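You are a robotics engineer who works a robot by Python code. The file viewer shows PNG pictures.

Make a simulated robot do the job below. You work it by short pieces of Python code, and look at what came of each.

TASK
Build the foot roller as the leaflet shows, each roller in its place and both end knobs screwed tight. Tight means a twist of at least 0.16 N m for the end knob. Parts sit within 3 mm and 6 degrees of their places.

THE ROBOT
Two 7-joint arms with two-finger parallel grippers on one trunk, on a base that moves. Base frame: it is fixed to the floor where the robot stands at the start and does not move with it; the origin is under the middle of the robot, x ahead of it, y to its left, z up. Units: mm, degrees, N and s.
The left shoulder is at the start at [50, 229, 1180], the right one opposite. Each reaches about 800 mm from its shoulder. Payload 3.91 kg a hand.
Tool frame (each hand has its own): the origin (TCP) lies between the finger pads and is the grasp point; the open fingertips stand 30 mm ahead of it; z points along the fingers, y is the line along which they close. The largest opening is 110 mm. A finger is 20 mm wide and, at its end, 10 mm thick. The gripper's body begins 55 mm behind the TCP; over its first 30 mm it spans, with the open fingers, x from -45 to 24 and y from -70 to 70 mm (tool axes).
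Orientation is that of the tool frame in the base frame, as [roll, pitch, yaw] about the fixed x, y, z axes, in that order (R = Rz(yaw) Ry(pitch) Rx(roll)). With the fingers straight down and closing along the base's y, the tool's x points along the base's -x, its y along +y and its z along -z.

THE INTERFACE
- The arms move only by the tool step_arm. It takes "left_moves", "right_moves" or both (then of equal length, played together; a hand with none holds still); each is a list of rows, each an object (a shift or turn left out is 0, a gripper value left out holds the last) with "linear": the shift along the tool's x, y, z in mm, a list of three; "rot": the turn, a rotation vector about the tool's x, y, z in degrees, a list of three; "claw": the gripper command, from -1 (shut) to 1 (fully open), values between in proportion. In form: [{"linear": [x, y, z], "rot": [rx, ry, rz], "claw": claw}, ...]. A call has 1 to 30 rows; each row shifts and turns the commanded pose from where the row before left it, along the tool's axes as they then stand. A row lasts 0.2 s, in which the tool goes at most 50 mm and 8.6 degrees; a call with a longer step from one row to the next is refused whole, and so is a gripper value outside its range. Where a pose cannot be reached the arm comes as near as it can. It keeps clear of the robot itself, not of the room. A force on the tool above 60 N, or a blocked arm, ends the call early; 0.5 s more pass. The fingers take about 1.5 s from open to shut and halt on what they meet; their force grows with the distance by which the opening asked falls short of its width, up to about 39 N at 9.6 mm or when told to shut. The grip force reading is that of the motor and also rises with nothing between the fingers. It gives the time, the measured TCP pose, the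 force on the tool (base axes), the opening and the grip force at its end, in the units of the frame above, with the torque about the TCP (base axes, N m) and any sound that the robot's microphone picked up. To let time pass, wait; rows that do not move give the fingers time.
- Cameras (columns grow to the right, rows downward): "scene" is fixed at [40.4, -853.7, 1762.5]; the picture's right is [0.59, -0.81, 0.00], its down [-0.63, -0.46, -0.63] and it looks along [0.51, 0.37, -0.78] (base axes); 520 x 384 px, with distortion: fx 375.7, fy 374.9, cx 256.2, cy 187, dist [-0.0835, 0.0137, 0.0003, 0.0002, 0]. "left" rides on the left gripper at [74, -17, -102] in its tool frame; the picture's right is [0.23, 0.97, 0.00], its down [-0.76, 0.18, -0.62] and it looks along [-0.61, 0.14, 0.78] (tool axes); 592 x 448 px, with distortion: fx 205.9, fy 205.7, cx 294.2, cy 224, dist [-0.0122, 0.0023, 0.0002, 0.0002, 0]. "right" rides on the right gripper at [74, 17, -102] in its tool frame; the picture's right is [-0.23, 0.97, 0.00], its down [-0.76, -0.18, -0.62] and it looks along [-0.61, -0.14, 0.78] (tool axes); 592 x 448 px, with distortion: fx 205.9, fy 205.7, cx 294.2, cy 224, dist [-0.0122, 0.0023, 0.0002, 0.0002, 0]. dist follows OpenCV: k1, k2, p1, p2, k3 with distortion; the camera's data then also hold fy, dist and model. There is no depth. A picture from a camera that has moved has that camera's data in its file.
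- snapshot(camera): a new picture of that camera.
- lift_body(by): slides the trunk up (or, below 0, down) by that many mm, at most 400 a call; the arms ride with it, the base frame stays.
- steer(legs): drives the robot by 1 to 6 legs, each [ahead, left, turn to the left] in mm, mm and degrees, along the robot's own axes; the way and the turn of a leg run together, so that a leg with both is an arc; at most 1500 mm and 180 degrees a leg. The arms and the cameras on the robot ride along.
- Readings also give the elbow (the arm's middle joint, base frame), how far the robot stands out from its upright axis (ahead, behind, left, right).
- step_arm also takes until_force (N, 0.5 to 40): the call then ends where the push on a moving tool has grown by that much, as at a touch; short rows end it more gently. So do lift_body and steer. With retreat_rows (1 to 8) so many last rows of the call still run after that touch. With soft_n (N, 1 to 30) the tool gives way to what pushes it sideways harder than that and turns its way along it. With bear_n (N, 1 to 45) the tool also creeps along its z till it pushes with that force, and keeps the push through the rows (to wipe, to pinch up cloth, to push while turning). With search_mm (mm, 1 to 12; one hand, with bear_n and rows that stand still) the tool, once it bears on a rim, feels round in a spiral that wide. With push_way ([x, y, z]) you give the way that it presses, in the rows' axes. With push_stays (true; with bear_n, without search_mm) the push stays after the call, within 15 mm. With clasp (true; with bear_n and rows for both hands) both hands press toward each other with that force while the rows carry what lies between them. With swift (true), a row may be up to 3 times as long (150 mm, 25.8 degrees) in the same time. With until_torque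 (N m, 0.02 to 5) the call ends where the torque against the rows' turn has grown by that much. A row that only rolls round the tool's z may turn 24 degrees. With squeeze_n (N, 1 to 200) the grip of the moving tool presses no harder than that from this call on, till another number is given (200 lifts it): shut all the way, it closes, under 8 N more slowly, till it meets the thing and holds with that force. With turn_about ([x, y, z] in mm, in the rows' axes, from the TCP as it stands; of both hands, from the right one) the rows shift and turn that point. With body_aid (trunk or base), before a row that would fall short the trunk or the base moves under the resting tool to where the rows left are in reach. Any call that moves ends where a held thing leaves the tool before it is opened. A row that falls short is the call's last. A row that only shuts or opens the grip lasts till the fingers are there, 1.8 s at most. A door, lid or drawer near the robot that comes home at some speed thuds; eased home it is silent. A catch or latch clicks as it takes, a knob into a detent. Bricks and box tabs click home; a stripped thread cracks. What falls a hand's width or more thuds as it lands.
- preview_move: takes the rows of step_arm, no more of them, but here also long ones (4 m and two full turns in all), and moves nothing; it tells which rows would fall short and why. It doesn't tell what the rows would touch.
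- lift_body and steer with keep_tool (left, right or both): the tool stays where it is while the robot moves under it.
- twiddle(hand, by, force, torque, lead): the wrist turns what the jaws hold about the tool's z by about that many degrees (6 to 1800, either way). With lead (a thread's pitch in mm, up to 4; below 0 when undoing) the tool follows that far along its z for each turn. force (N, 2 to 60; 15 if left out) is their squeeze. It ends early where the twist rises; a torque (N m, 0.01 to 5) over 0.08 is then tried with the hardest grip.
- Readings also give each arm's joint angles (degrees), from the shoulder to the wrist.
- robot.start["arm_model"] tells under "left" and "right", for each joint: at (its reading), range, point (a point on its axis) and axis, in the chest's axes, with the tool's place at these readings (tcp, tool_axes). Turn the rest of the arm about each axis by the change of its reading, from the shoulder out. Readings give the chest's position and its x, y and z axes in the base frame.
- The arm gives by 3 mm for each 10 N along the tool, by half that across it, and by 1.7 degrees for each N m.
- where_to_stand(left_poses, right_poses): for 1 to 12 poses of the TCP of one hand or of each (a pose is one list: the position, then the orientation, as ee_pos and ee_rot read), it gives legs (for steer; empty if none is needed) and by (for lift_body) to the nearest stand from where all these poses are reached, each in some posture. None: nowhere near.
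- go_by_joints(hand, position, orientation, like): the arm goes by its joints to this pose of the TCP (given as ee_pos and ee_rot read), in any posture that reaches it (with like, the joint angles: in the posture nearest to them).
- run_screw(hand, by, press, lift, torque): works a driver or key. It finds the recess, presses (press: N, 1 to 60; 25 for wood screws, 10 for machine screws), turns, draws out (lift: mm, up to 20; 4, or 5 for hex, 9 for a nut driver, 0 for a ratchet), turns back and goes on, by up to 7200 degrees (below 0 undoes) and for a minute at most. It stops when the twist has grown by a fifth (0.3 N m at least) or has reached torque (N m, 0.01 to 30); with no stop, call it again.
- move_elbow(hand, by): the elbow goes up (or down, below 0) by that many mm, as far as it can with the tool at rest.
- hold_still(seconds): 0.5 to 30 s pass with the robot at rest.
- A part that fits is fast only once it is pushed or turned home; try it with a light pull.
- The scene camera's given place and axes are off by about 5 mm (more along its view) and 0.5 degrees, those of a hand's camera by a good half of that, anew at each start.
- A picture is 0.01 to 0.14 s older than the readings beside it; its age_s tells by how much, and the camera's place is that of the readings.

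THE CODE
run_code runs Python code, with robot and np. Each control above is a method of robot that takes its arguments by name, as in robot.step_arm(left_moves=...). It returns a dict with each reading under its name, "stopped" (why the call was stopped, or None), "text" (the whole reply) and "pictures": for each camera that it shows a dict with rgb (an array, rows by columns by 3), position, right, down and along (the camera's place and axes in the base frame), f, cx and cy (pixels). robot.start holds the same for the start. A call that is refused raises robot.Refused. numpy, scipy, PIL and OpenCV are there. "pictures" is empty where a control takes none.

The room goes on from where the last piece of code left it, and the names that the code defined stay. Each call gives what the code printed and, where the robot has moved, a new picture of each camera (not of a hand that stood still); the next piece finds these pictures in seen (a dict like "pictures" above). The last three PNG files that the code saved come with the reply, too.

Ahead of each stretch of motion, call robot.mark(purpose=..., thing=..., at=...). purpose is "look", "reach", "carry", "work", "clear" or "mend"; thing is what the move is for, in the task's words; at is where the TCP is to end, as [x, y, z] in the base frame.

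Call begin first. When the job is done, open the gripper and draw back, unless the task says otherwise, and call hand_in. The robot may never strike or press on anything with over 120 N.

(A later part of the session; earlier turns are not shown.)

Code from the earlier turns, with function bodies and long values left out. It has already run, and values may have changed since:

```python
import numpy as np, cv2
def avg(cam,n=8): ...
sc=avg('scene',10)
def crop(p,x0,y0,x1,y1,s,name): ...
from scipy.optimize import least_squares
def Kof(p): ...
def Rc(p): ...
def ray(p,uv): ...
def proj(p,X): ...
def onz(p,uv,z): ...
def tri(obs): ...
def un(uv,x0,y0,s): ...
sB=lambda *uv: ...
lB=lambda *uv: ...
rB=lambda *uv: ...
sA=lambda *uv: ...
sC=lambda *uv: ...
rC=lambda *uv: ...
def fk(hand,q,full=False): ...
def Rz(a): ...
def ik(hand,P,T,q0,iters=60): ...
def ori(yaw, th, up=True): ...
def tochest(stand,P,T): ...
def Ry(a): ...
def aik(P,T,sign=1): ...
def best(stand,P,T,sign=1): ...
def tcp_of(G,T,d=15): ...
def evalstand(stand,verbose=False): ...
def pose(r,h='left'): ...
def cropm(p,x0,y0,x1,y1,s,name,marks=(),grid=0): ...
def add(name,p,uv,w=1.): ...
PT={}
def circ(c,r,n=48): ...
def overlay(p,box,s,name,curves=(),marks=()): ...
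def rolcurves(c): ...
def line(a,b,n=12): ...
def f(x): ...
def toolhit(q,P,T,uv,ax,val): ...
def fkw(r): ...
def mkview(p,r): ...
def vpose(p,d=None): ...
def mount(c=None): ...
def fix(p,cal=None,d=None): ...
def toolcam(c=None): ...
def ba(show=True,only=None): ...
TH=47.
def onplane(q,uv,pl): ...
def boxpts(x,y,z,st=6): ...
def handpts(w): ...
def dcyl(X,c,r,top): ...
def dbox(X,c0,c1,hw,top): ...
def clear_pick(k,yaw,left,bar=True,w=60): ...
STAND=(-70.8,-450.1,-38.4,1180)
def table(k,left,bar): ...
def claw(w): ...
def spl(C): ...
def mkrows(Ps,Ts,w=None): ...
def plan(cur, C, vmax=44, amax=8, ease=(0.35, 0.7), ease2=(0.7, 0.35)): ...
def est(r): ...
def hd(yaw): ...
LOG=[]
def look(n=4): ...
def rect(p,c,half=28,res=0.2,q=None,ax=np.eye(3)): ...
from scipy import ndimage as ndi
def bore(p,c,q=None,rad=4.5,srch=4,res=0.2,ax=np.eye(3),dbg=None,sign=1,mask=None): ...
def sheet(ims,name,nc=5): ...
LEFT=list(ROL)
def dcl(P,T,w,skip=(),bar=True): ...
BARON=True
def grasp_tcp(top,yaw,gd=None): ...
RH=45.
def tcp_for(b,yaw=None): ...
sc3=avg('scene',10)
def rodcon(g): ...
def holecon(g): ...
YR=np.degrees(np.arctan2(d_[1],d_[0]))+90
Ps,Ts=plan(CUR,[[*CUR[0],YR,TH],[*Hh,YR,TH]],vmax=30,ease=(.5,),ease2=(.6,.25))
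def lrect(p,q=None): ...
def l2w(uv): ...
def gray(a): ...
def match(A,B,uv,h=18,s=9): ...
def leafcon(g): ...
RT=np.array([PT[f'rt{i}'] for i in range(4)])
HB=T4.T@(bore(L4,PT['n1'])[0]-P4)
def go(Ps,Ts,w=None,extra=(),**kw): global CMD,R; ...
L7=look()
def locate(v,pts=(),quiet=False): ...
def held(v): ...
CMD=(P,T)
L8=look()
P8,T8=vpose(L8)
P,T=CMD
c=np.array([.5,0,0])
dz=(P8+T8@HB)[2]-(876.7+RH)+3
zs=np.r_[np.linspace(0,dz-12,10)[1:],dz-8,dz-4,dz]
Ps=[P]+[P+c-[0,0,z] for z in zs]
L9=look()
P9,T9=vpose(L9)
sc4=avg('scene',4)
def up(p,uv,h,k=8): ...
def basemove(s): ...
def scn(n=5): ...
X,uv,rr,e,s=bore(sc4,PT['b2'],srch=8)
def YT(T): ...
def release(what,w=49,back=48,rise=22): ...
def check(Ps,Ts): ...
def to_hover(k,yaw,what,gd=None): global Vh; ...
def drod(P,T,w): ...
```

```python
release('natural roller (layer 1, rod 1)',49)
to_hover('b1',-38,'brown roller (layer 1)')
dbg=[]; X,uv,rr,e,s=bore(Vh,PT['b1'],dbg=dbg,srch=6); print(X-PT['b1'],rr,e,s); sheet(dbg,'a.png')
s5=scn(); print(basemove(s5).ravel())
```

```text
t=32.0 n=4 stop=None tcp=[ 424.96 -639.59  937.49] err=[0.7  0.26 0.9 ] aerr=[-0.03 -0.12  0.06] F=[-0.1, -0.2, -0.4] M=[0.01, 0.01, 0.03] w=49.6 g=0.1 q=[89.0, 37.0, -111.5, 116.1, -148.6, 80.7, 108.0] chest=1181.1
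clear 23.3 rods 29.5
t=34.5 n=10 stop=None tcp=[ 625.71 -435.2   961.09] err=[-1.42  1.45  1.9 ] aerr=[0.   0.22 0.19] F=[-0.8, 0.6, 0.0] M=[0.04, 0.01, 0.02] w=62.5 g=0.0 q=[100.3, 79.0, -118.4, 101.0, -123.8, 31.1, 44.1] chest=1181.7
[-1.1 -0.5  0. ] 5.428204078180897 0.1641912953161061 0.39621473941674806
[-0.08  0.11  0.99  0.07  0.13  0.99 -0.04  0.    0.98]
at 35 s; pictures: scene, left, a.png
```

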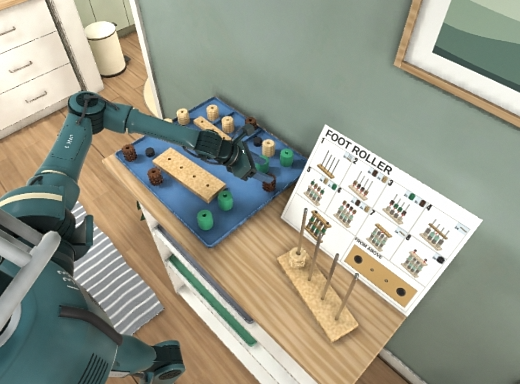

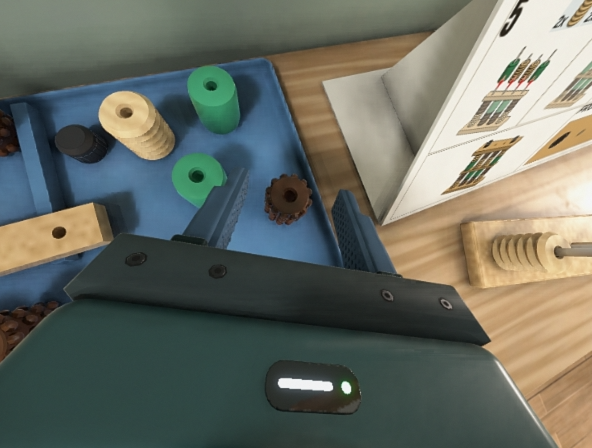

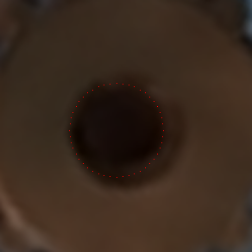

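```python
def bore(p,c,q=None,rad=4.65,srch=4,res=0.2,ax=np.eye(3),dbg=None,sign=1):
    q=q or fix(p); half=rad+srch+4; im=rect(p,c,half,res,q,ax); g=np.log(im.astype(float).mean(2)+8); g=ndi.gaussian_filter(g,1.2); n=g.shape[0]; m=(n-1)/2
    k=int((rad+1.6)/res); yy,xx=np.mgrid[-k:k+1,-k:k+1]; rr=np.hypot(xx,yy)*res
    ko=((rr>rad+.1)&(rr<rad+1.0)).astype(float); ki=((rr<rad-.1)&(rr>rad-1.2)).astype(float)
    sc_=sign*cv2.filter2D(g,-1,ko/ko.sum()-ki/ki.sum()); Y,X=np.mgrid[:n,:n]; sc_[np.hypot(X-m,Y-m)*res>srch]=-9
    cy,cx=np.unravel_index(sc_.argmax(),sc_.shape); x=np.array([cx,cy,rad/res],float); a=np.linspace(0,2*np.pi,48,endpoint=False)
    gl=ndi.gaussian_filter(np.sqrt(im.astype(float).mean(2)+3),1.2)
    for it in range(2):
        t=(rad+np.arange(-.9,.91,.05))/res
        pr=ndi.map_coordinates(gl,[x[1]+np.sin(a)[:,None]*t,x[0]+np.cos(a)[:,None]*t],order=1); d=sign*np.gradient(pr,axis=1)
        w=np.maximum(d-0.6*d.max(1,keepdims=True),0)+1e-9; te=(w*t).sum(1)/w.sum(1); E=np.stack([x[0]+np.cos(a)*te,x[1]+np.sin(a)*te],1)
        s=least_squares(lambda z:np.r_[np.hypot(E[:,0]-z[0],E[:,1]-z[1])-z[2],[(z[2]-rad/res)*.5]*12],x,loss='cauchy',f_scale=.15/res); x=s.x
    X=np.array(c,float)+(x[0]-m)*res*ax[:,0]-(x[1]-m)*res*ax[:,1]
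    if dbg is not None:
        o=cv2.resize(im,(252,252),interpolation=cv2.INTER_CUBIC).astype(float); o=np.clip(o*170/np.percentile(o,85),0,255).astype(np.uint8); k=252/n
        for e in a: cv2.circle(o,(int(round((x[0]+x[2]*np.cos(e)+.5)*k-.5)),int(round((x[1]+x[2]*np.sin(e)+.5)*k-.5))),0,(255,0,0),-1)
        dbg.append(o)
    return X,proj(q,X),x[2]*res,np.median(np.abs(s.fun[:48]))*res,sc_.max()
ZB=909.4
def pick(k,yaw,what,gd=None,w=60):
    global HB,AXT,Vg,DBG
    DBG=[]; X,uv,rr,e,s=bore(Vh,[*PT[k][:2],ZB],dbg=DBG,srch=7); d=X-PT[k]; print('seen',d,round(rr,2),round(s,2)); assert s>.2 and np.linalg.norm(d[:2])<6
    PT[k]=X if np.linalg.norm(d[:2])>2.5 else np.r_[(X+PT[k])[:2]/2,ZB]
    Gp=grasp_tcp(PT[k],yaw,gd); P,T=CMD
    Ps,Ts=plan(CMD,[[*P,yaw,TH],[*(Gp+[0,0,25]-7*hd(yaw)),yaw,TH],[*Gp,yaw,TH]],vmax=22,ease=(.6,),ease2=(.55,.2))
    cl=min(dcl(P,T,w,[k],bar=BARON) for P,T in zip(Ps,Ts)); print('clear',cl); assert cl[0]>2
    go(Ps,Ts,w,extra=[{'claw':-1}]); assert 36<R['left_width']<44
    Vg=look(3); P,T=vpose(Vg); X,uv,rr,e,s=bore(Vg,PT[k],dbg=DBG); HB=T.T@(X-P); AXT=T.T@[0,0,1.]; print('HB',HB,uv,round(rr,2),'moved',X-PT[k])
    LEFT.remove(k)
def carry(i,layer,yaw,what):
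    global Vc,OFF
    P,T=CMD; Hh=tcp_for(RT[i]+[0,0,RH+11]); pas=tcp_for(RT[0]+[0,0,RH+28])
    C=[[*P,yaw,TH],[*(P+[0,0,75]),yaw,TH],[P[0]*.6+pas[0]*.4-15,P[1]*.7+pas[1]*.3,1120,(2*yaw+YR)/3,TH],[*(pas+[25,75,12]),YR,TH]]
    if i>=2: C+=[[*(pas*.5+Hh*.5+[0,0,14]),YR,TH]]
    C+=[[*(Hh+[5,11,4]),YR,TH],[*Hh,YR,TH]]
    Ps,Ts=plan(CMD,C,ease2=(.65,.3,.1))
    low=[((P+T@HB)[2]-RH)-RT[j,2] for P,T in zip(Ps,Ts) for j in range(4) if np.linalg.norm((P+T@HB-RT[j])[:2])<40]
    cl=min(dcl(P,T,42,bar=BARON)[0] for P,T in zip(Ps[1:],Ts[1:])); print('over rods',round(min(low),1),'clear',cl); assert min(low)>9
    E=tcp_for([*RT[i,:2],SEAT[layer]+RH]); check(Ps+[(Hh+E)/2,E],Ts+[Ts[-1]]*2)
    robot.mark(purpose='carry',thing=what,at=[float(a) for a in E])
    go(Ps,Ts); Vc=look(4); locate(Vc); P,T=vpose(Vc); X,uv,rr,e,s=bore(Vc,P+T@HB,dbg=DBG); OFF=X-RT[i]
    print('slip',T.T@(X-P)-HB,'OFF',OFF,'cmd-act',CMD[0]-P,'tilt',(T@AXT)[:2]*57.3)
    ims=list(DBG)
    for j in range(4):
        uv=proj(fix(Vc),RT[j])
        if j!=i and 14<uv[0]<578 and 14<uv[1]<434:
            u,v=int(round(uv[0])),int(round(uv[1])); ims.append(overlay(Vc,(u-14,v-14,u+14,v+14),9,None,[],[RT[j]]))
    sheet(ims,'a.png',6)
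SEAT={1:876.7,2:876.7+47.5}
pick('b1',-38,'brown roller (layer 1)')
carry(1,1,-38,'brown roller onto rod 2 (layer 1)')
```

```text
seen [-1.15 -0.58  0.12] 5.2 0.37
clear (np.float64(10.7), 'g3')
t=37.1 n=6 stop=None tcp=[ 637.2  -444.54  908.29] err=[-0.4   1.02  0.98] aerr=[-0.08  0.21  0.14] F=[-0.8, 0.2, 0.3] M=[0.0, 0.0, 0.03] w=40.2 g=39.2 q=[90.5, 73.3, -117.3, 94.1, -133.4, 23.9, 54.3] chest=1181.7
HB [9.57 0.25 8.56] [295.82 195.02] 4.55 moved [0.32 0.74 0.  ]
over rods 8.8 clear 23.0
Traceback (most recent call last):
  File "code39", line 52, in <module>
    carry(1,1,-38,'brown roller onto rod 2 (layer 1)')
    ~~~~~^^^^^^^^^^^^^^^^^^^^^^^^^^^^^^^^^^^^^^^^^^^^^
  File "code39", line 39, in carry
    cl=min(dcl(P,T,42,bar=BARON)[0] for P,T in zip(Ps[1:],Ts[1:])); print('over rods',round(min(low),1),'clear',cl); assert min(low)>9
                                                                                                                            ^^^^^^^^^^
AssertionError
at 37 s; pictures: scene, left
```

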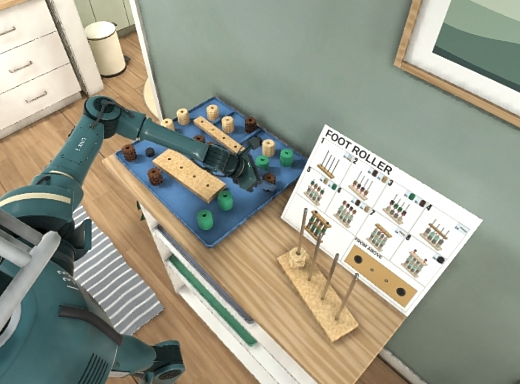

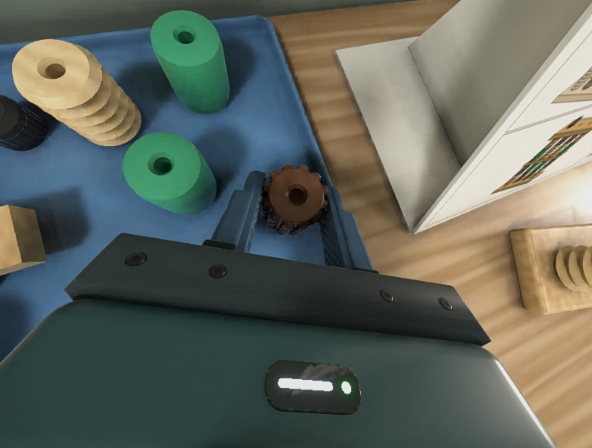

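```python
def carry(i,layer,yaw,what):
    P,T=CMD; Hh=tcp_for(RT[i]+[0,0,RH+11]); pas=tcp_for(RT[0]+[0,0,RH+30]); u=(RT[0]-RT[3])/np.linalg.norm(RT[0]-RT[3])
    C=[[*P,yaw,TH],[*(P+[0,0,80]),yaw,TH],[P[0]*.6+pas[0]*.4-15,P[1]*.7+pas[1]*.3,1130,(2*yaw+YR)/3,TH],[*(pas+80*u-10*hd(YR)+[0,0,8]),YR,TH]]
    if i>=1: C+=[[*(np.r_[Hh[:2],pas[2]+4]+u*(28+8*i)-5*hd(YR)),YR,TH]]
    C+=[[*(Hh+u*7+[0,0,10]),YR,TH],[*Hh,YR,TH]]
    Ps,Ts=plan(CMD,C,ease2=(.6,.25,.08))
    Pd=np.array([a+(b-a)*t for a,b in zip(Ps[:-1],Ps[1:]) for t in(0,.25,.5,.75)]); Bd=Pd+ori(YR,TH)@HB
    low=[b[2]-RH-RT[j,2] for b in Bd for j in range(4) if np.linalg.norm((b-RT[j])[:2])<36]
    cl=min(dcl(P,T,42,bar=BARON)[0] for P,T in zip(Ps[1:],Ts[1:])); print('over rods',round(min(low),1),'clear',cl); assert min(low)>9
    E=tcp_for([*RT[i,:2],SEAT[layer]+RH]); check(Ps+[(Hh+E)/2,E],Ts+[Ts[-1]]*2)
    robot.mark(purpose='carry',thing=what,at=[float(a) for a in E])
    go(Ps,Ts); hovercheck(i)
def hovercheck(i):
    global Vc,OFF
    Vc=look(4); locate(Vc); P,T=vpose(Vc); X,uv,rr,e,s=bore(Vc,P+T@HB,dbg=DBG); OFF=X-RT[i]
    print('slip',T.T@(X-P)-HB,'OFF',OFF,'cmd-act',CMD[0]-P,'tilt',(T@AXT)[:2]*57.3)
    ims=list(DBG)
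    for j in range(4):
        uv=proj(fix(Vc),RT[j])
        if j!=i and 14<uv[0]<578 and 14<uv[1]<434:
            u,v=int(round(uv[0])),int(round(uv[1])); ims.append(overlay(Vc,(u-14,v-14,u+14,v+14),9,None,[],[RT[j]]))
    sheet(ims,'a.png',6)
RT[0]+=[-.1,-.3,0]
carry(1,1,-38,'brown roller onto rod 2 (layer 1)')
```

```text
over rods 11.7 clear 22.7
t=40.4 n=15 stop=None tcp=[ 442.52 -709.99 1154.86] err=[0.27 0.29 1.79] aerr=[-0.09 -0.12 -0.15] F=[-0.4, -0.2, -0.8] M=[0.0, -0.01, -0.03] w=40.2 g=38.7 q=[116.6, 27.6, -104.0, 101.0, -114.6, 81.5, 89.3] chest=1180.7
located 21 rms 0.05 d [-0.04  0.62 -0.6   0.01  0.01  0.03] -fk [ 0.17  0.65 -0.81]
slip [-0.02  0.05 -0.02] OFF [-0.14  1.15 57.09] cmd-act [ 0.09 -1.21 -1.06] tilt [-0.3  -0.05]
at 40 s; pictures: scene, left, a.png
```

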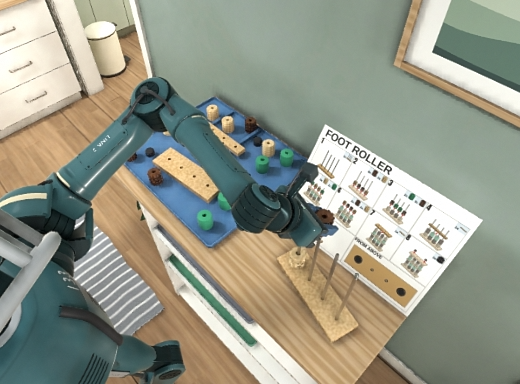

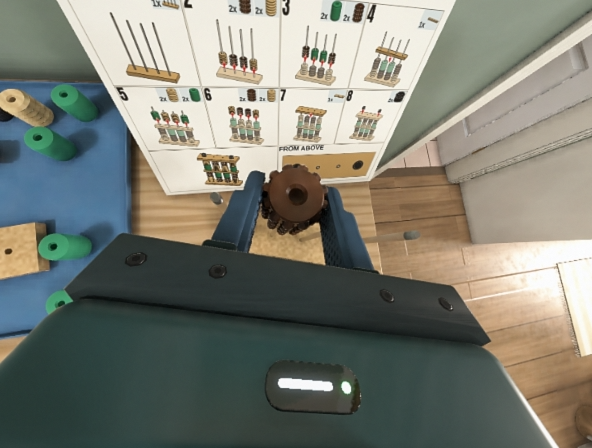

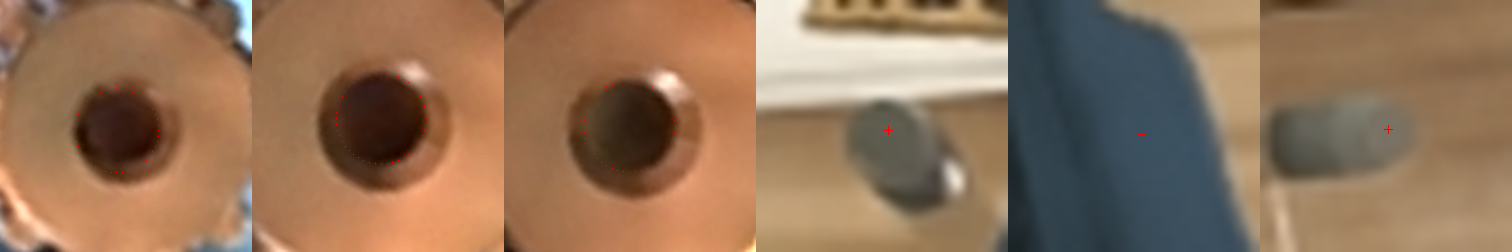

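```python
def insert(i,layer,gap=4,gain=1.):
    P,T=CMD; c=np.r_[-OFF[:2]*gain,0]; z0=OFF[2]+RT[i,2]
    assert np.linalg.norm(c)<5
    Ps=[P,P+c-[0,0,3]]+[P+c-[0,0,z] for z in(7,11,15,20,25,30)]
    go(Ps,[T]*len(Ps),until_force=6)
    if R['stopped']: return False
    slide(z0-30-(SEAT[layer]+RH+gap)); return True
def slide(dz):
    P,T=CMD; Ps,Ts=plan(CMD,[[*P,YT(T),TH],[*(P-[0,0,dz]),YT(T),TH]],vmax=22,ease=(.5,),ease2=(.6,.25)); Ts=[T]*len(Ps)
    go(Ps,Ts)
CMD=(CMD[0]+[0,1.1,0],CMD[1])
print(insert(1,1))
Ve=look(2); overlay(Ve,(150,120,500,290),3,'a.png'); print(basemove(scn()).ravel())
```

```text
t=42.2 n=7 stop=None tcp=[ 441.91 -710.21 1122.67] err=[-0.48  0.12 -0.41] aerr=[-0.   -0.13 -0.14] F=[0.0, -0.7, -1.0] M=[0.03, 0.01, -0.01] w=40.2 g=38.7 q=[113.5, 27.6, -105.7, 102.6, -118.3, 80.4, 92.4] chest=1180.7
t=44.7 n=11 stop=None tcp=[ 441.79 -711.07  924.47] err=[-0.6  -0.74  1.02] aerr=[-0.06 -0.01 -0.26] F=[-0.9, -0.1, -1.1] M=[0.0, 0.03, -0.01] w=40.2 g=39.0 q=[94.5, 22.9, -118.8, 99.2, -140.7, 71.0, 110.1] chest=1178.5
True
[-0.03  0.13  0.99 -0.07  0.22  0.99 -0.05  0.07  0.98]
at 45 s; pictures: scene, left, a.png
```

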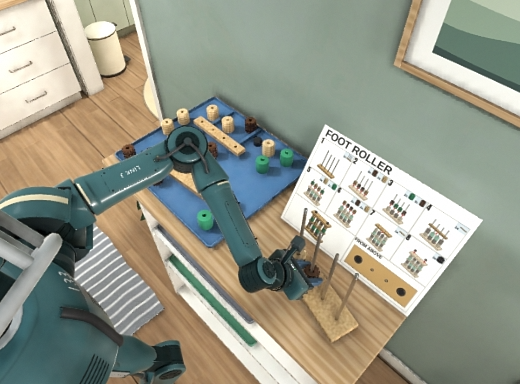

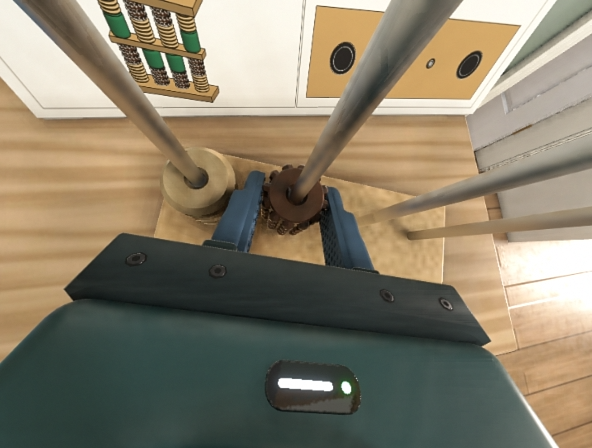

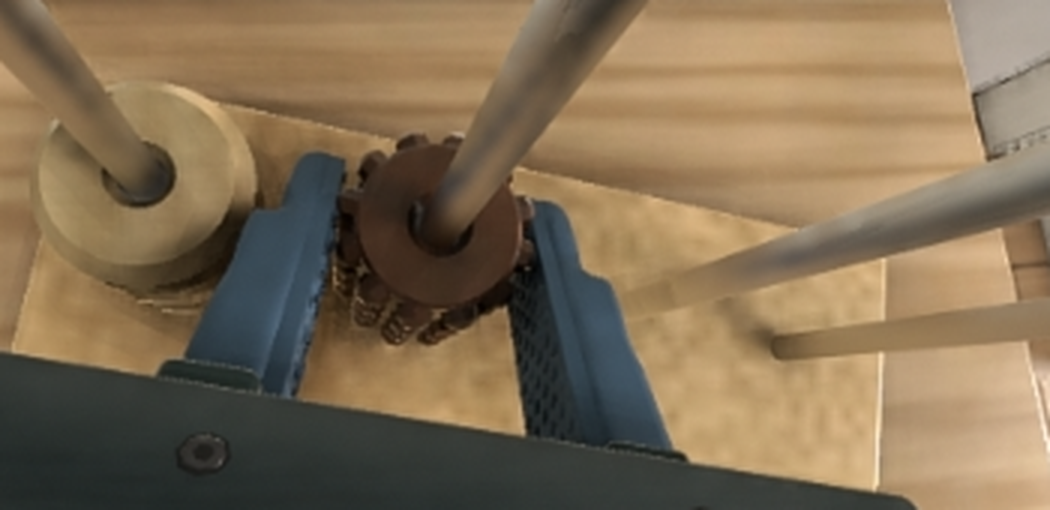

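```python
def options(k,gd=None,w=58,ys=range(-85,26,10)):
    print(k,' '.join(f"{y}:{dcl(grasp_tcp(PT[k],y,gd),ori(y,TH),w,[k],bar=BARON)[0]:.0f}{dcl(grasp_tcp(PT[k],y,gd),ori(y,TH),w,[k],bar=BARON)[1]}/{best(STAND,grasp_tcp(PT[k],y,gd)+[0,0,40],ori(y,TH))[0]:.0f}" for y in ys))
options('b3',ys=range(-85,-50,5))
release('brown roller (layer 1, rod 2)',47)
to_hover('b3',-70,'brown roller (layer 1)')
dbg=[]
for k in('b3','b2','m0','m1','m2'):
    X,uv,rr,e,s=bore(Vh,PT[k],dbg=dbg,srch=5); print(k,uv,X-PT[k],rr,e,s)
sheet(dbg,'a.png'); print(basemove(scn()).ravel())
```

```text
b3 -85:15bar/23 -80:14bar/34 -75:14bar/42 -70:12b2/49 -65:9b2/53 -60:6b2/51 -55:4b2/48
t=46.2 n=4 stop=None tcp=[ 399.58 -691.37  947.8 ] err=[ 0.86 -0.94  2.36] aerr=[-0.1  -0.07 -0.27] F=[0.3, 0.2, -0.3] M=[0.0, 0.02, 0.0] w=47.4 g=0.1 q=[96.7, 24.1, -116.8, 109.9, -139.9, 79.3, 113.9] chest=1178.5
clear 23.4 rods 31.8
t=49.9 n=16 stop=None tcp=[ 640.49 -144.38  960.62] err=[1.31 0.3  1.31] aerr=[-0.12 -0.08 -0.1 ] F=[-1.3, -0.1, 0.6] M=[-0.05, 0.02, -0.02] w=62.2 g=0.0 q=[115.7, 93.0, -135.5, 50.4, -28.4, 68.6, -92.4] chest=1182.5
b3 [288.86 197.33] [0.39 0.25 0.  ] 4.473112319809916 0.045246003704864896 0.3682487813434268
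b2 [318.39 150.24] [ 0.39 -0.6   0.  ] 4.45234723165083 0.09054156445121642 0.4753885129859532
m0 [289.49  87.37] [ 0.02 -0.03  0.  ] 4.622730042676112 0.062181923224632035 0.49700903310577155
m1 [252.91 124.46] [ 0.06 -0.01  0.  ] 4.657738500829917 0.06517029006642687 0.5829365608098749
m2 [211.5  166.39] [ 0.26 -0.11  0.  ] 4.645121083702907 0.07753746162962827 0.7490696544775745
[-0.09  0.1   0.99  0.06  0.13  0.99 -0.05 -0.02  0.98]
at 50 s; pictures: scene, left, a.png
```

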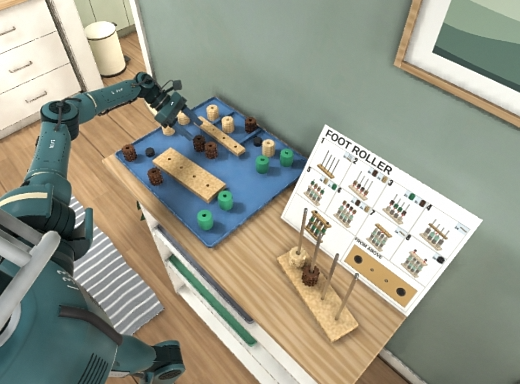

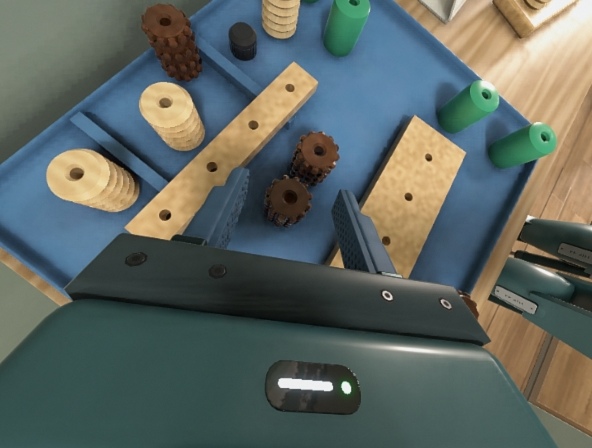

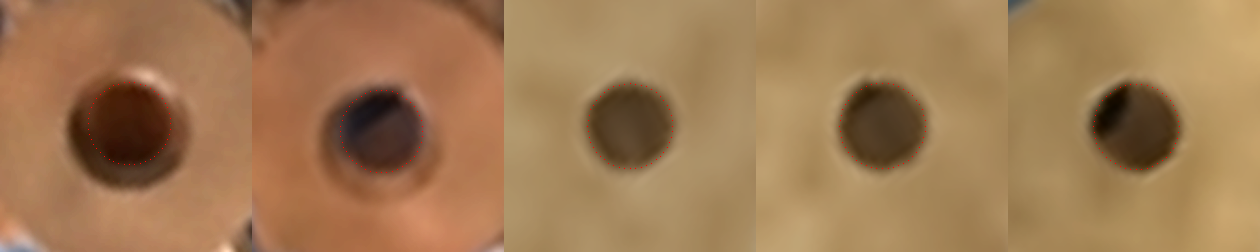

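```python
Vbar=Vh; PT['b2']=bore(Vh,[*PT['b2'][:2],ZB])[0]
for k in('n3','n4','b6','g2','g1'):
    X,uv,rr,e,s=bore(Vh,[*PT[k][:2],ZB]); print(k,X-PT[k],round(rr,2))
pick('b3',-70,'')
carry(2,1,-70,'brown roller onto rod 3 (layer 1)')
assert np.linalg.norm(OFF[:2])<3.5
print(insert(2,1)); print(basemove(scn()).ravel())
```

```text
n3 [0.17 0.49 0.03] 4.59
n4 [0.   0.42 0.02] 4.56
b6 [ 0.59  0.26 -0.23] 4.42
g2 [ 0.08 -0.14  0.04] 4.14
g1 [-0.66 -1.04 -0.03] 4.1
seen [0.39 0.25 0.01] 4.47 0.37
clear (np.float64(12.2), 'b2')
t=52.1 n=6 stop=None tcp=[ 644.3  -155.15  908.9 ] err=[0.13 2.57 1.59] aerr=[-0.13  0.   -0.08] F=[0.4, 0.5, 0.9] M=[0.0, 0.0, 0.02] w=40.8 g=38.5 q=[102.8, 85.3, -144.5, 46.7, -4.4, 63.7, -105.0] chest=1177.9
HB [10.1   0.15  9.57] [295.87 193.38] 4.52 moved [0.76 0.72 0.  ]
over rods 11.7 clear 9.8
t=56.6 n=21 stop=None tcp=[ 418.88 -762.88 1154.06] err=[ 1.68 -0.14  0.68] aerr=[-0.02 -0.11  0.04] F=[0.9, 0.3, 0.4] M=[-0.05, -0.03, -0.03] w=40.8 g=39.4 q=[104.9, 18.1, -89.8, 91.2, -122.8, 91.4, 85.1] chest=1177.5
located 19 rms 0.05 d [-0.17  0.39  0.31 -0.02 -0.    0.04] -fk [0.38 1.36 0.18]
slip [-0.03  0.06 -0.03] OFF [ 1.67  0.46 56.87] cmd-act [-1.73 -0.48 -0.84] tilt [-0.03 -0.05]
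t=58.5 n=7 stop=None tcp=[ 416.79 -763.46 1124.23] err=[ 1.26 -0.26  0.86] aerr=[-0.04 -0.09  0.02] F=[-0.6, 0.4, -0.1] M=[0.01, 0.0, -0.03] w=40.8 g=38.6 q=[102.2, 18.4, -91.5, 93.1, -125.4, 90.2, 87.9] chest=1177.5
t=61.1 n=11 stop=None tcp=[ 414.35 -761.51  924.74] err=[-1.18  1.69  0.77] aerr=[ 0.03 -0.19  0.15] F=[1.9, 1.6, 0.7] M=[0.02, -0.02, 0.02] w=40.8 g=38.5 q=[84.0, 16.1, -105.1, 90.7, -144.5, 79.1, 102.5] chest=1178.3
True
[-0.98  0.96  0.98 -2.11  1.34  0.98 -1.09  1.06  0.83]
at 61 s; pictures: scene, left, a.png
```

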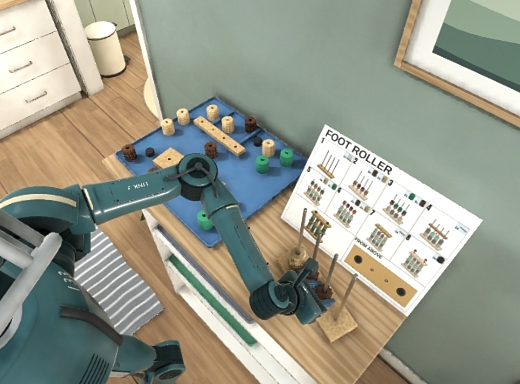

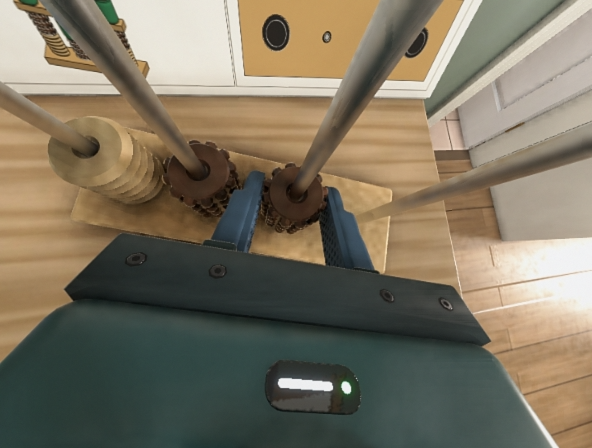

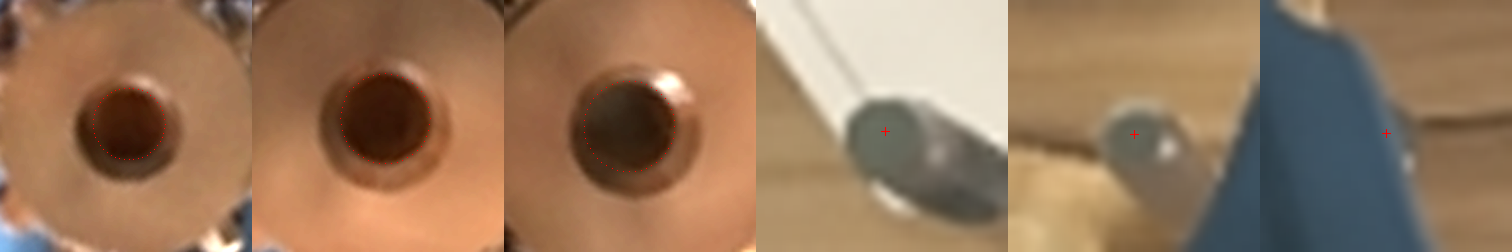

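```python
RT0=np.array([PT[f'rt{i}'] for i in range(4)]); RT0[0]+=[-.1,-.3,0]; BC0={k:PT[k].copy() for k in('bc0','bc2','bc3')}
def tmove(ref,s,X,h=3,sr=5):
    q=fix(ref); uv=proj(q,X); t=up(ref,uv,h); w=up(s,uv,h+sr); c=cv2.matchTemplate(w,t,cv2.TM_CCOEFF_NORMED); j,k=np.unravel_index(c.argmax(),c.shape); n=16*sr
    d=(np.array([k,j])-n/2)/8.
    if 0<j<n and 0<k<n: d+=np.array([(c[j,k-1]-c[j,k+1])/(c[j,k-1]-2*c[j,k]+c[j,k+1]),(c[j-1,k]-c[j+1,k])/(c[j-1,k]-2*c[j,k]+c[j+1,k])])/16
    return (onz(q,uv+d,X[2])-onz(q,uv,X[2]))[:2],c.max()
def rigid(x,X): c=RT0.mean(0); return (np.array(X)-c)@Rz(x[2]).T+c+[x[0],x[1],0]
BX=np.zeros(3); BIAS=np.zeros(3)
def setbase(x):
    global RT,YR,BX
    BX=np.array(x,float); RT=rigid(BX,RT0); d=RT[3]-RT[0]; YR=np.degrees(np.arctan2(d[1],d[0]))+90
def basefit(s=None,apply=True):
    s=s or scn(6); F=[(sc,RT0[0]-[0,0,3],3,.3),(sc,RT0[2]-[0,0,3],3,.3),(sc,RT0[3]-[0,0,3],3,.8),(sc,BC0['bc2'],4,.5),(sc,BC0['bc3'],4,.5),(sc,BC0['bc0'],4,.5)]
    M=[(X,)+tmove(ref,s,X,h)+(sg,) for ref,X,h,sg in F]; print('moves',' '.join(f'({d[0]:.1f},{d[1]:.1f}|{c:.2f})' for X,d,c,sg in M))
    M=[m for m in M if m[2]>.85]
    f=lambda x:np.r_[np.concatenate([((rigid(x,X)-X)[:2]-d)/sg for X,d,c,sg in M]),x/50]
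    r=least_squares(f,np.zeros(3),loss='soft_l1'); print('base',r.x)
    if apply: setbase(r.x+BIAS)
    return r.x
options('n6')
release('brown roller (layer 1, rod 3)',47)
to_hover('n6',-25,'natural roller (layer 1)')
dbg=[]; X,uv,rr,e,s=bore(Vh,[*PT['n6'][:2],ZB],dbg=dbg,srch=6); print(X-PT['n6'],rr,s)
s6=scn(6); basefit(s6); overlay(s6,(265,195,375,350),6,'a.png',[],list(RT))
```

```text
n6 -85:7n5/-99 -75:7n5/-99 -65:7n5/-99 -55:10n5/14 -45:15n5/40 -35:22n5/44 -25:27n5/45 -15:32k0/46 -5:35k0/41 5:34n5/36 15:28n5/36 25:23n5/29
t=62.6 n=4 stop=None tcp=[ 371.12 -741.08  947.6 ] err=[-0.72  2.22  1.63] aerr=[-0.07 -0.23  0.15] F=[0.7, -0.1, 0.4] M=[-0.02, -0.02, 0.01] w=46.6 g=0.1 q=[85.9, 16.7, -104.5, 101.1, -143.5, 87.2, 107.3] chest=1180.9
clear 23.4 rods 34.1
t=67.3 n=20 stop=None tcp=[618.93 -13.72 960.5 ] err=[-2.74 -0.21  1.21] aerr=[-0.1   0.09  0.28] F=[0.2, -0.3, -0.1] M=[-0.01, -0.04, -0.03] w=61.8 g=0.1 q=[108.5, 116.5, -111.5, 70.0, -63.8, 44.9, -46.2] chest=1176.1
[ 0.5  -2.89  0.02] 4.775654399294888 0.19240738809035532
moves (-1.0,0.9|0.98) (-1.8,1.3|0.99) (-1.1,1.4|0.88) (-2.0,1.3|0.96) (-2.5,1.8|0.97) (-0.7,1.1|0.98)
base [-1.5   1.2  -0.36]
at 67 s; pictures: scene, left, a.png
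```

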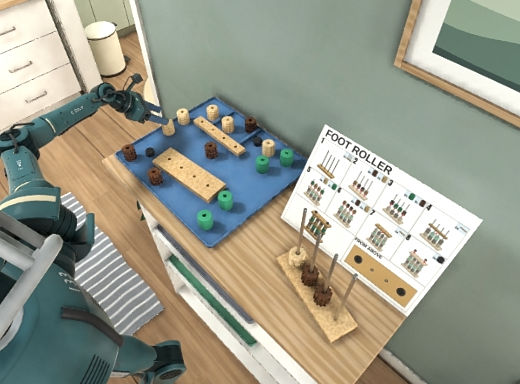

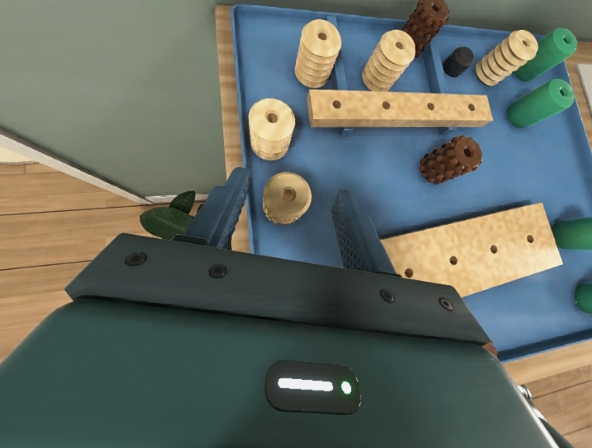

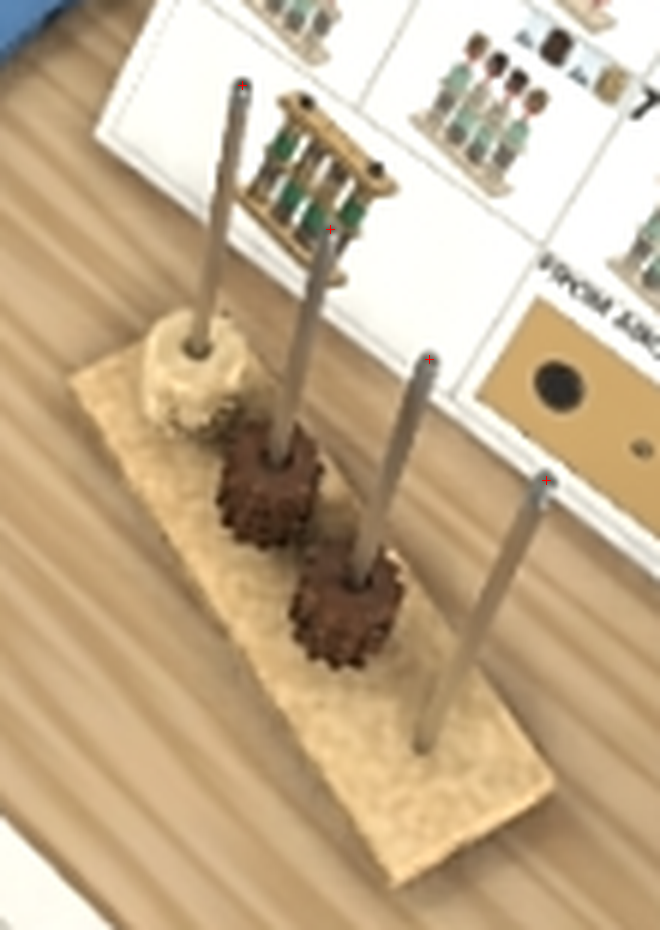

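```python
Vbar2=Vh; dbg=[]
for k in('n6','n5','n4','n3','b2'):
    X,uv,rr,e,s=bore(Vh,[*PT[k][:2],ZB],dbg=dbg,srch=5); print(k,X-PT[k],round(rr,2),round(s,2))
PT['m3']=2*PT['m2']-PT['m1']
for k in('m0','m1','m2','m3','p0','p1','p2','p3'):
    X,uv,rr,e,s=bore(Vh,PT[k],dbg=dbg,rad=4.75); print(k,X-PT[k],round(rr,2),round(s,2))
sheet(dbg[:5],'a.png'); overlay(Vh,(240,30,520,240),5,'b.png')
```

```text
n6 [ 0.5  -2.89  0.02] 4.78 0.19
n5 [1.   0.11 0.02] 4.61 0.44
n4 [ 0.36 -0.16  0.02] 4.35 0.41
n3 [ 0.7  -0.47  0.03] 4.3 0.33
b2 [-0.   -1.02  0.  ] 4.27 0.5
m0 [ 0.02 -0.98  0.  ] 4.57 0.43
m1 [ 0.31 -0.94  0.  ] 4.62 0.43
m2 [ 0.47 -0.94  0.  ] 4.66 0.44
m3 [ 0.66 -0.8   0.  ] 4.6 0.5
p0 [-0.74 -2.05  0.  ] 4.69 0.53
p1 [-0.8  -1.94  0.  ] 4.6 0.55
p2 [-0.65 -1.56  0.  ] 4.71 0.65
p3 [-0.75 -1.35  0.  ] 4.67 0.64
at 67 s; pictures: a.png, b.png
```

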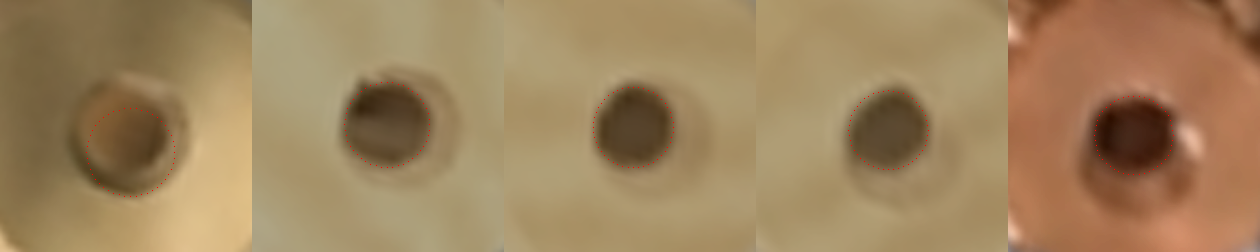

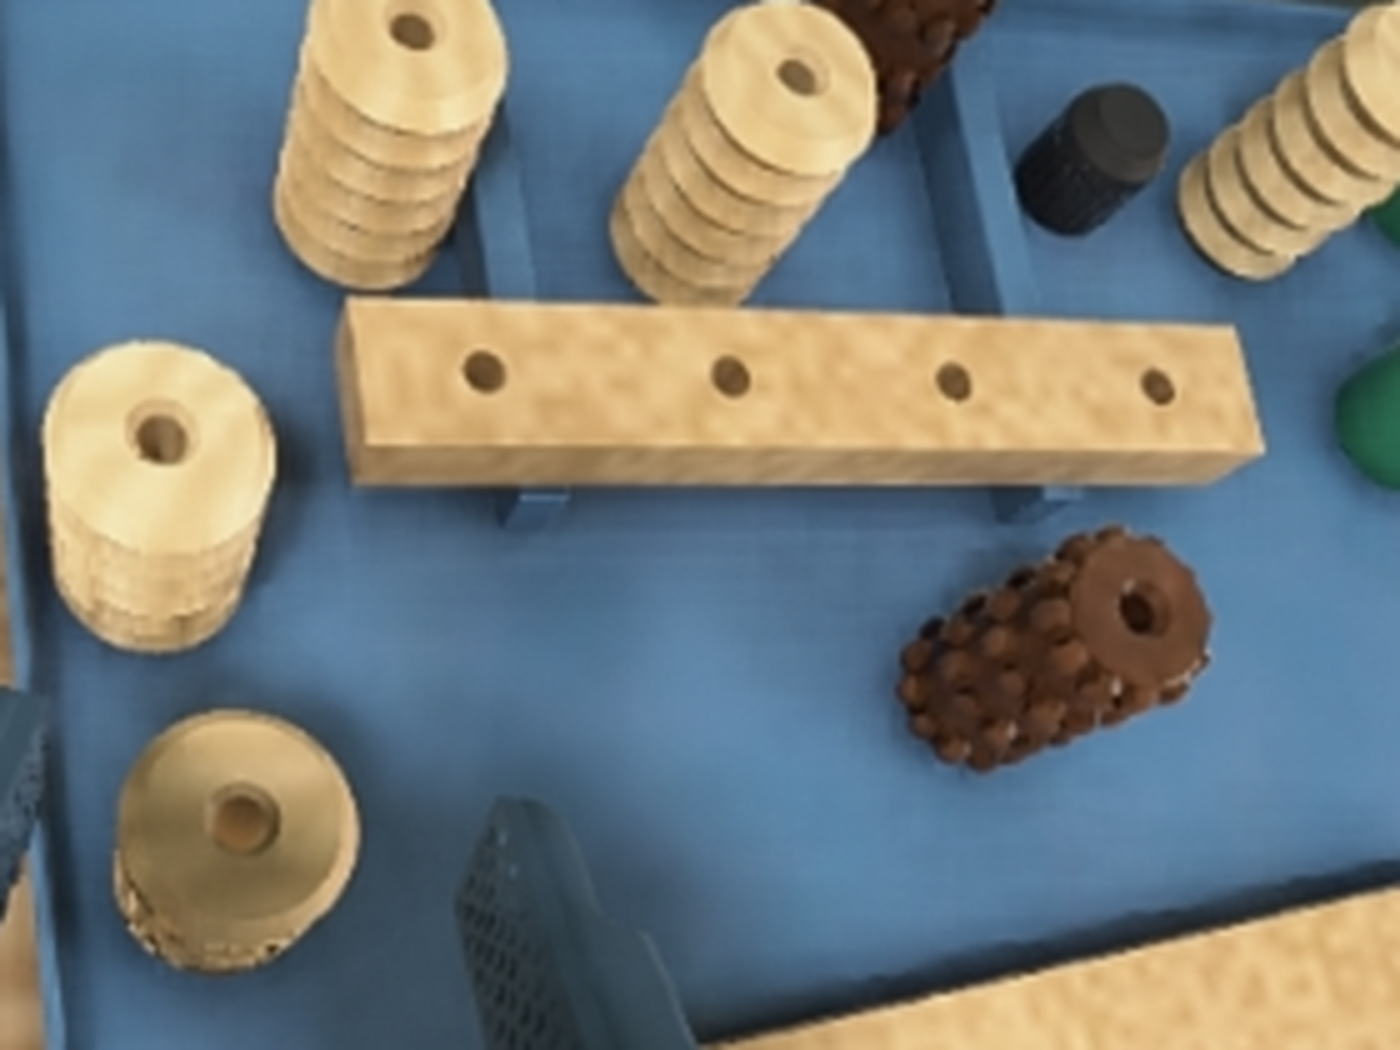

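```python
def pick(k,yaw,gd=None,w=60):
    global HB,AXT,Vg,DBG
    DBG=[]; X,uv,rr,e,s=bore(Vh,[*PT[k][:2],ZB],dbg=DBG,srch=7); d=X-PT[k]; print('seen',d,round(rr,2),round(s,2)); assert s>.12 and np.linalg.norm(d[:2])<5
    PT[k]=np.r_[((X+PT[k])/2 if s>.3 else PT[k])[:2],ZB]
    Gp=grasp_tcp(PT[k],yaw,gd); P,T=CMD
    Ps,Ts=plan(CMD,[[*P,yaw,TH],[*(Gp+[0,0,25]-7*hd(yaw)),yaw,TH],[*Gp,yaw,TH]],vmax=22,ease=(.6,),ease2=(.55,.2))
    cl=min(dcl(P,T,w,[k],bar=BARON) for P,T in zip(Ps,Ts)); print('clear',cl); assert cl[0]>2
    go(Ps,Ts,w,extra=[{'claw':-1}]); assert 36<R['left_width']<44
    Vg=look(3); P,T=vpose(Vg); X,uv,rr,e,s=bore(Vg,PT[k],dbg=DBG); HB=T.T@(X-P); AXT=T.T@[0,0,1.]; print('HB',HB,uv,round(rr,2),round(s,2),'moved',X-PT[k])
    if abs(HB[1]-.2)>.6: print('bore fit doubtful'); HB=T.T@(PT[k]-P); HB[1]=.2
    LEFT.remove(k)
pick('n6',-25)
carry(3,1,-25,'natural roller onto rod 4 (layer 1)')
```

```text
seen [ 0.5  -2.89  0.02] 4.78 0.19
clear (np.float64(27.5), 'n5')
t=69.5 n=6 stop=None tcp=[634.33 -20.45 907.51] err=[-0.02 -1.02  0.2 ] aerr=[0.01 0.12 0.34] F=[0.1, -0.2, 0.5] M=[0.03, -0.02, 0.0] w=40.2 g=39.2 q=[117.3, 112.7, -127.4, 63.2, -56.1, 39.1, -54.1] chest=1176.1
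HB [9.76 0.16 6.88] [295.76 196.17] 4.55 0.34 moved [-0.2  -0.64  0.  ]
over rods 11.6 clear 27.2
t=74.8 n=25 stop=None tcp=[ 394.4  -816.16 1167.89] err=[ 1.15 -1.16  1.63] aerr=[0.   0.12 0.14] F=[0.5, -0.1, -0.5] M=[0.0, 0.01, -0.03] w=40.2 g=38.8 q=[98.1, 6.2, -78.9, 78.5, -131.6, 97.1, 78.6] chest=1179.8
located 20 rms 0.07 d [-0.58 -0.72 -0.52 -0.02  0.02 -0.04] -fk [-0.48 -0.2  -1.19]
slip [0.03 0.01 0.03] OFF [ 0.61 -1.56 56.79] cmd-act [-0.56  1.55 -0.82] tilt [0.03 0.03]
at 75 s; pictures: scene, left, a.png
```

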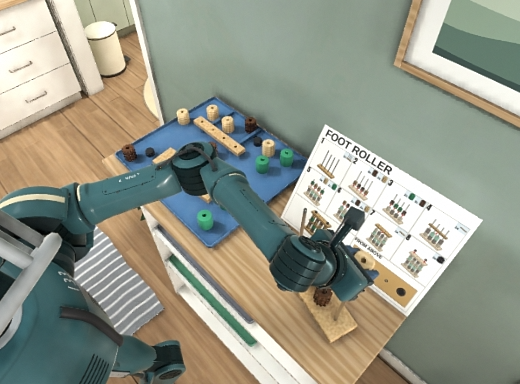

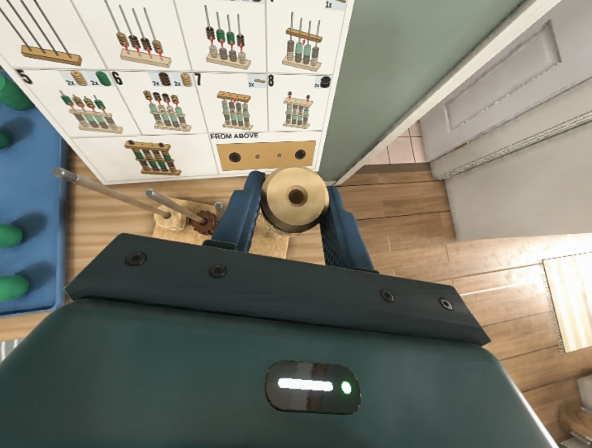

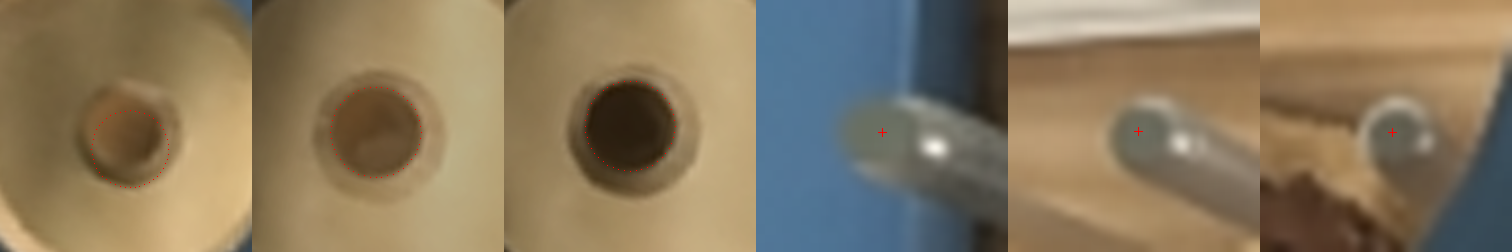

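```python
def insert(i,layer,gap=4,back=.6):
    P,T=CMD; c=np.r_[-OFF[:2],0]; z0=OFF[2]+RT[i,2]
    assert np.linalg.norm(c)<4.5
    Ps=[P,P+c-[0,0,3]]+[P+c-[0,0,z] for z in(7,11,15,20,25,30)]
    go(Ps,[T]*len(Ps),until_force=6)
    assert not R['stopped']
    slide(z0-30-(SEAT[layer]+RH+gap),-back*c)
def slide(dz,c=np.zeros(3)):
    P,T=CMD; Ps,Ts=plan(CMD,[[*P,YT(T),TH],[*(P+c-[0,0,dz]),YT(T),TH]],vmax=22,ease=(.5,),ease2=(.6,.25)); Ts=[T]*len(Ps)
    go(Ps,Ts); assert not R['stopped']
insert(3,1)
options('b2')
release('natural roller (layer 1, rod 4)',47)
to_hover('b2',-40,'brown roller (layer 2)')
s6=scn(6); basefit(s6); overlay(s6,(265,195,375,350),6,'b.png',[],list(RT))
```

```text
t=76.7 n=7 stop=None tcp=[ 393.4  -814.51 1139.42] err=[ 0.76 -1.06  3.17] aerr=[-0.1   0.25 -0.05] F=[-3.0, -1.8, 0.8] M=[-0.06, 0.11, -0.05] w=40.2 g=39.6 q=[95.4, 7.4, -80.5, 81.3, -133.3, 96.0, 81.0] chest=1179.7
t=79.6 n=12 stop=None tcp=[ 392.62 -815.96  923.42] err=[-0.38 -1.58  0.96] aerr=[-0.06  0.06 -0.  ] F=[-0.2, -0.3, -0.1] M=[-0.01, 0.0, 0.0] w=40.2 g=38.9 q=[76.9, 6.9, -95.2, 78.7, -149.1, 81.5, 94.6] chest=1176.6
b2 -85:8bar/39 -75:8bar/52 -65:8bar/52 -55:10bar/49 -45:13bar/48 -35:17bar/46 -25:22bar/44 -15:28bar/38 -5:30bar/26 5:24bar/21 15:18bar/22 25:14bar/28
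t=81.0 n=4 stop=None tcp=[ 351.24 -794.13  945.91] err=[1.8  0.11 1.45] aerr=[-0.06  0.06 -0.  ] F=[-0.2, -0.7, 0.2] M=[0.03, 0.05, 0.0] w=46.3 g=0.0 q=[78.0, 8.2, -94.3, 89.9, -148.5, 90.5, 98.7] chest=1176.5
clear 23.4 rods 31.4
t=85.1 n=18 stop=None tcp=[ 626.59 -205.08  961.58] err=[-0.63 -0.33  2.27] aerr=[-0.09 -0.09  0.08] F=[0.1, 1.0, -0.9] M=[-0.03, 0.01, -0.01] w=62.7 g=0.0 q=[86.0, 105.7, -103.4, 90.5, -63.2, 29.5, -34.6] chest=1179.9
moves (-0.5,1.7|0.98) (-0.9,2.2|0.98) (-0.7,2.2|0.92) (-1.8,1.4|0.95) (-1.2,2.8|0.97) (-0.0,2.1|0.98)
base [-0.82  1.98 -0.33]
at 85 s; pictures: scene, left, b.png
```

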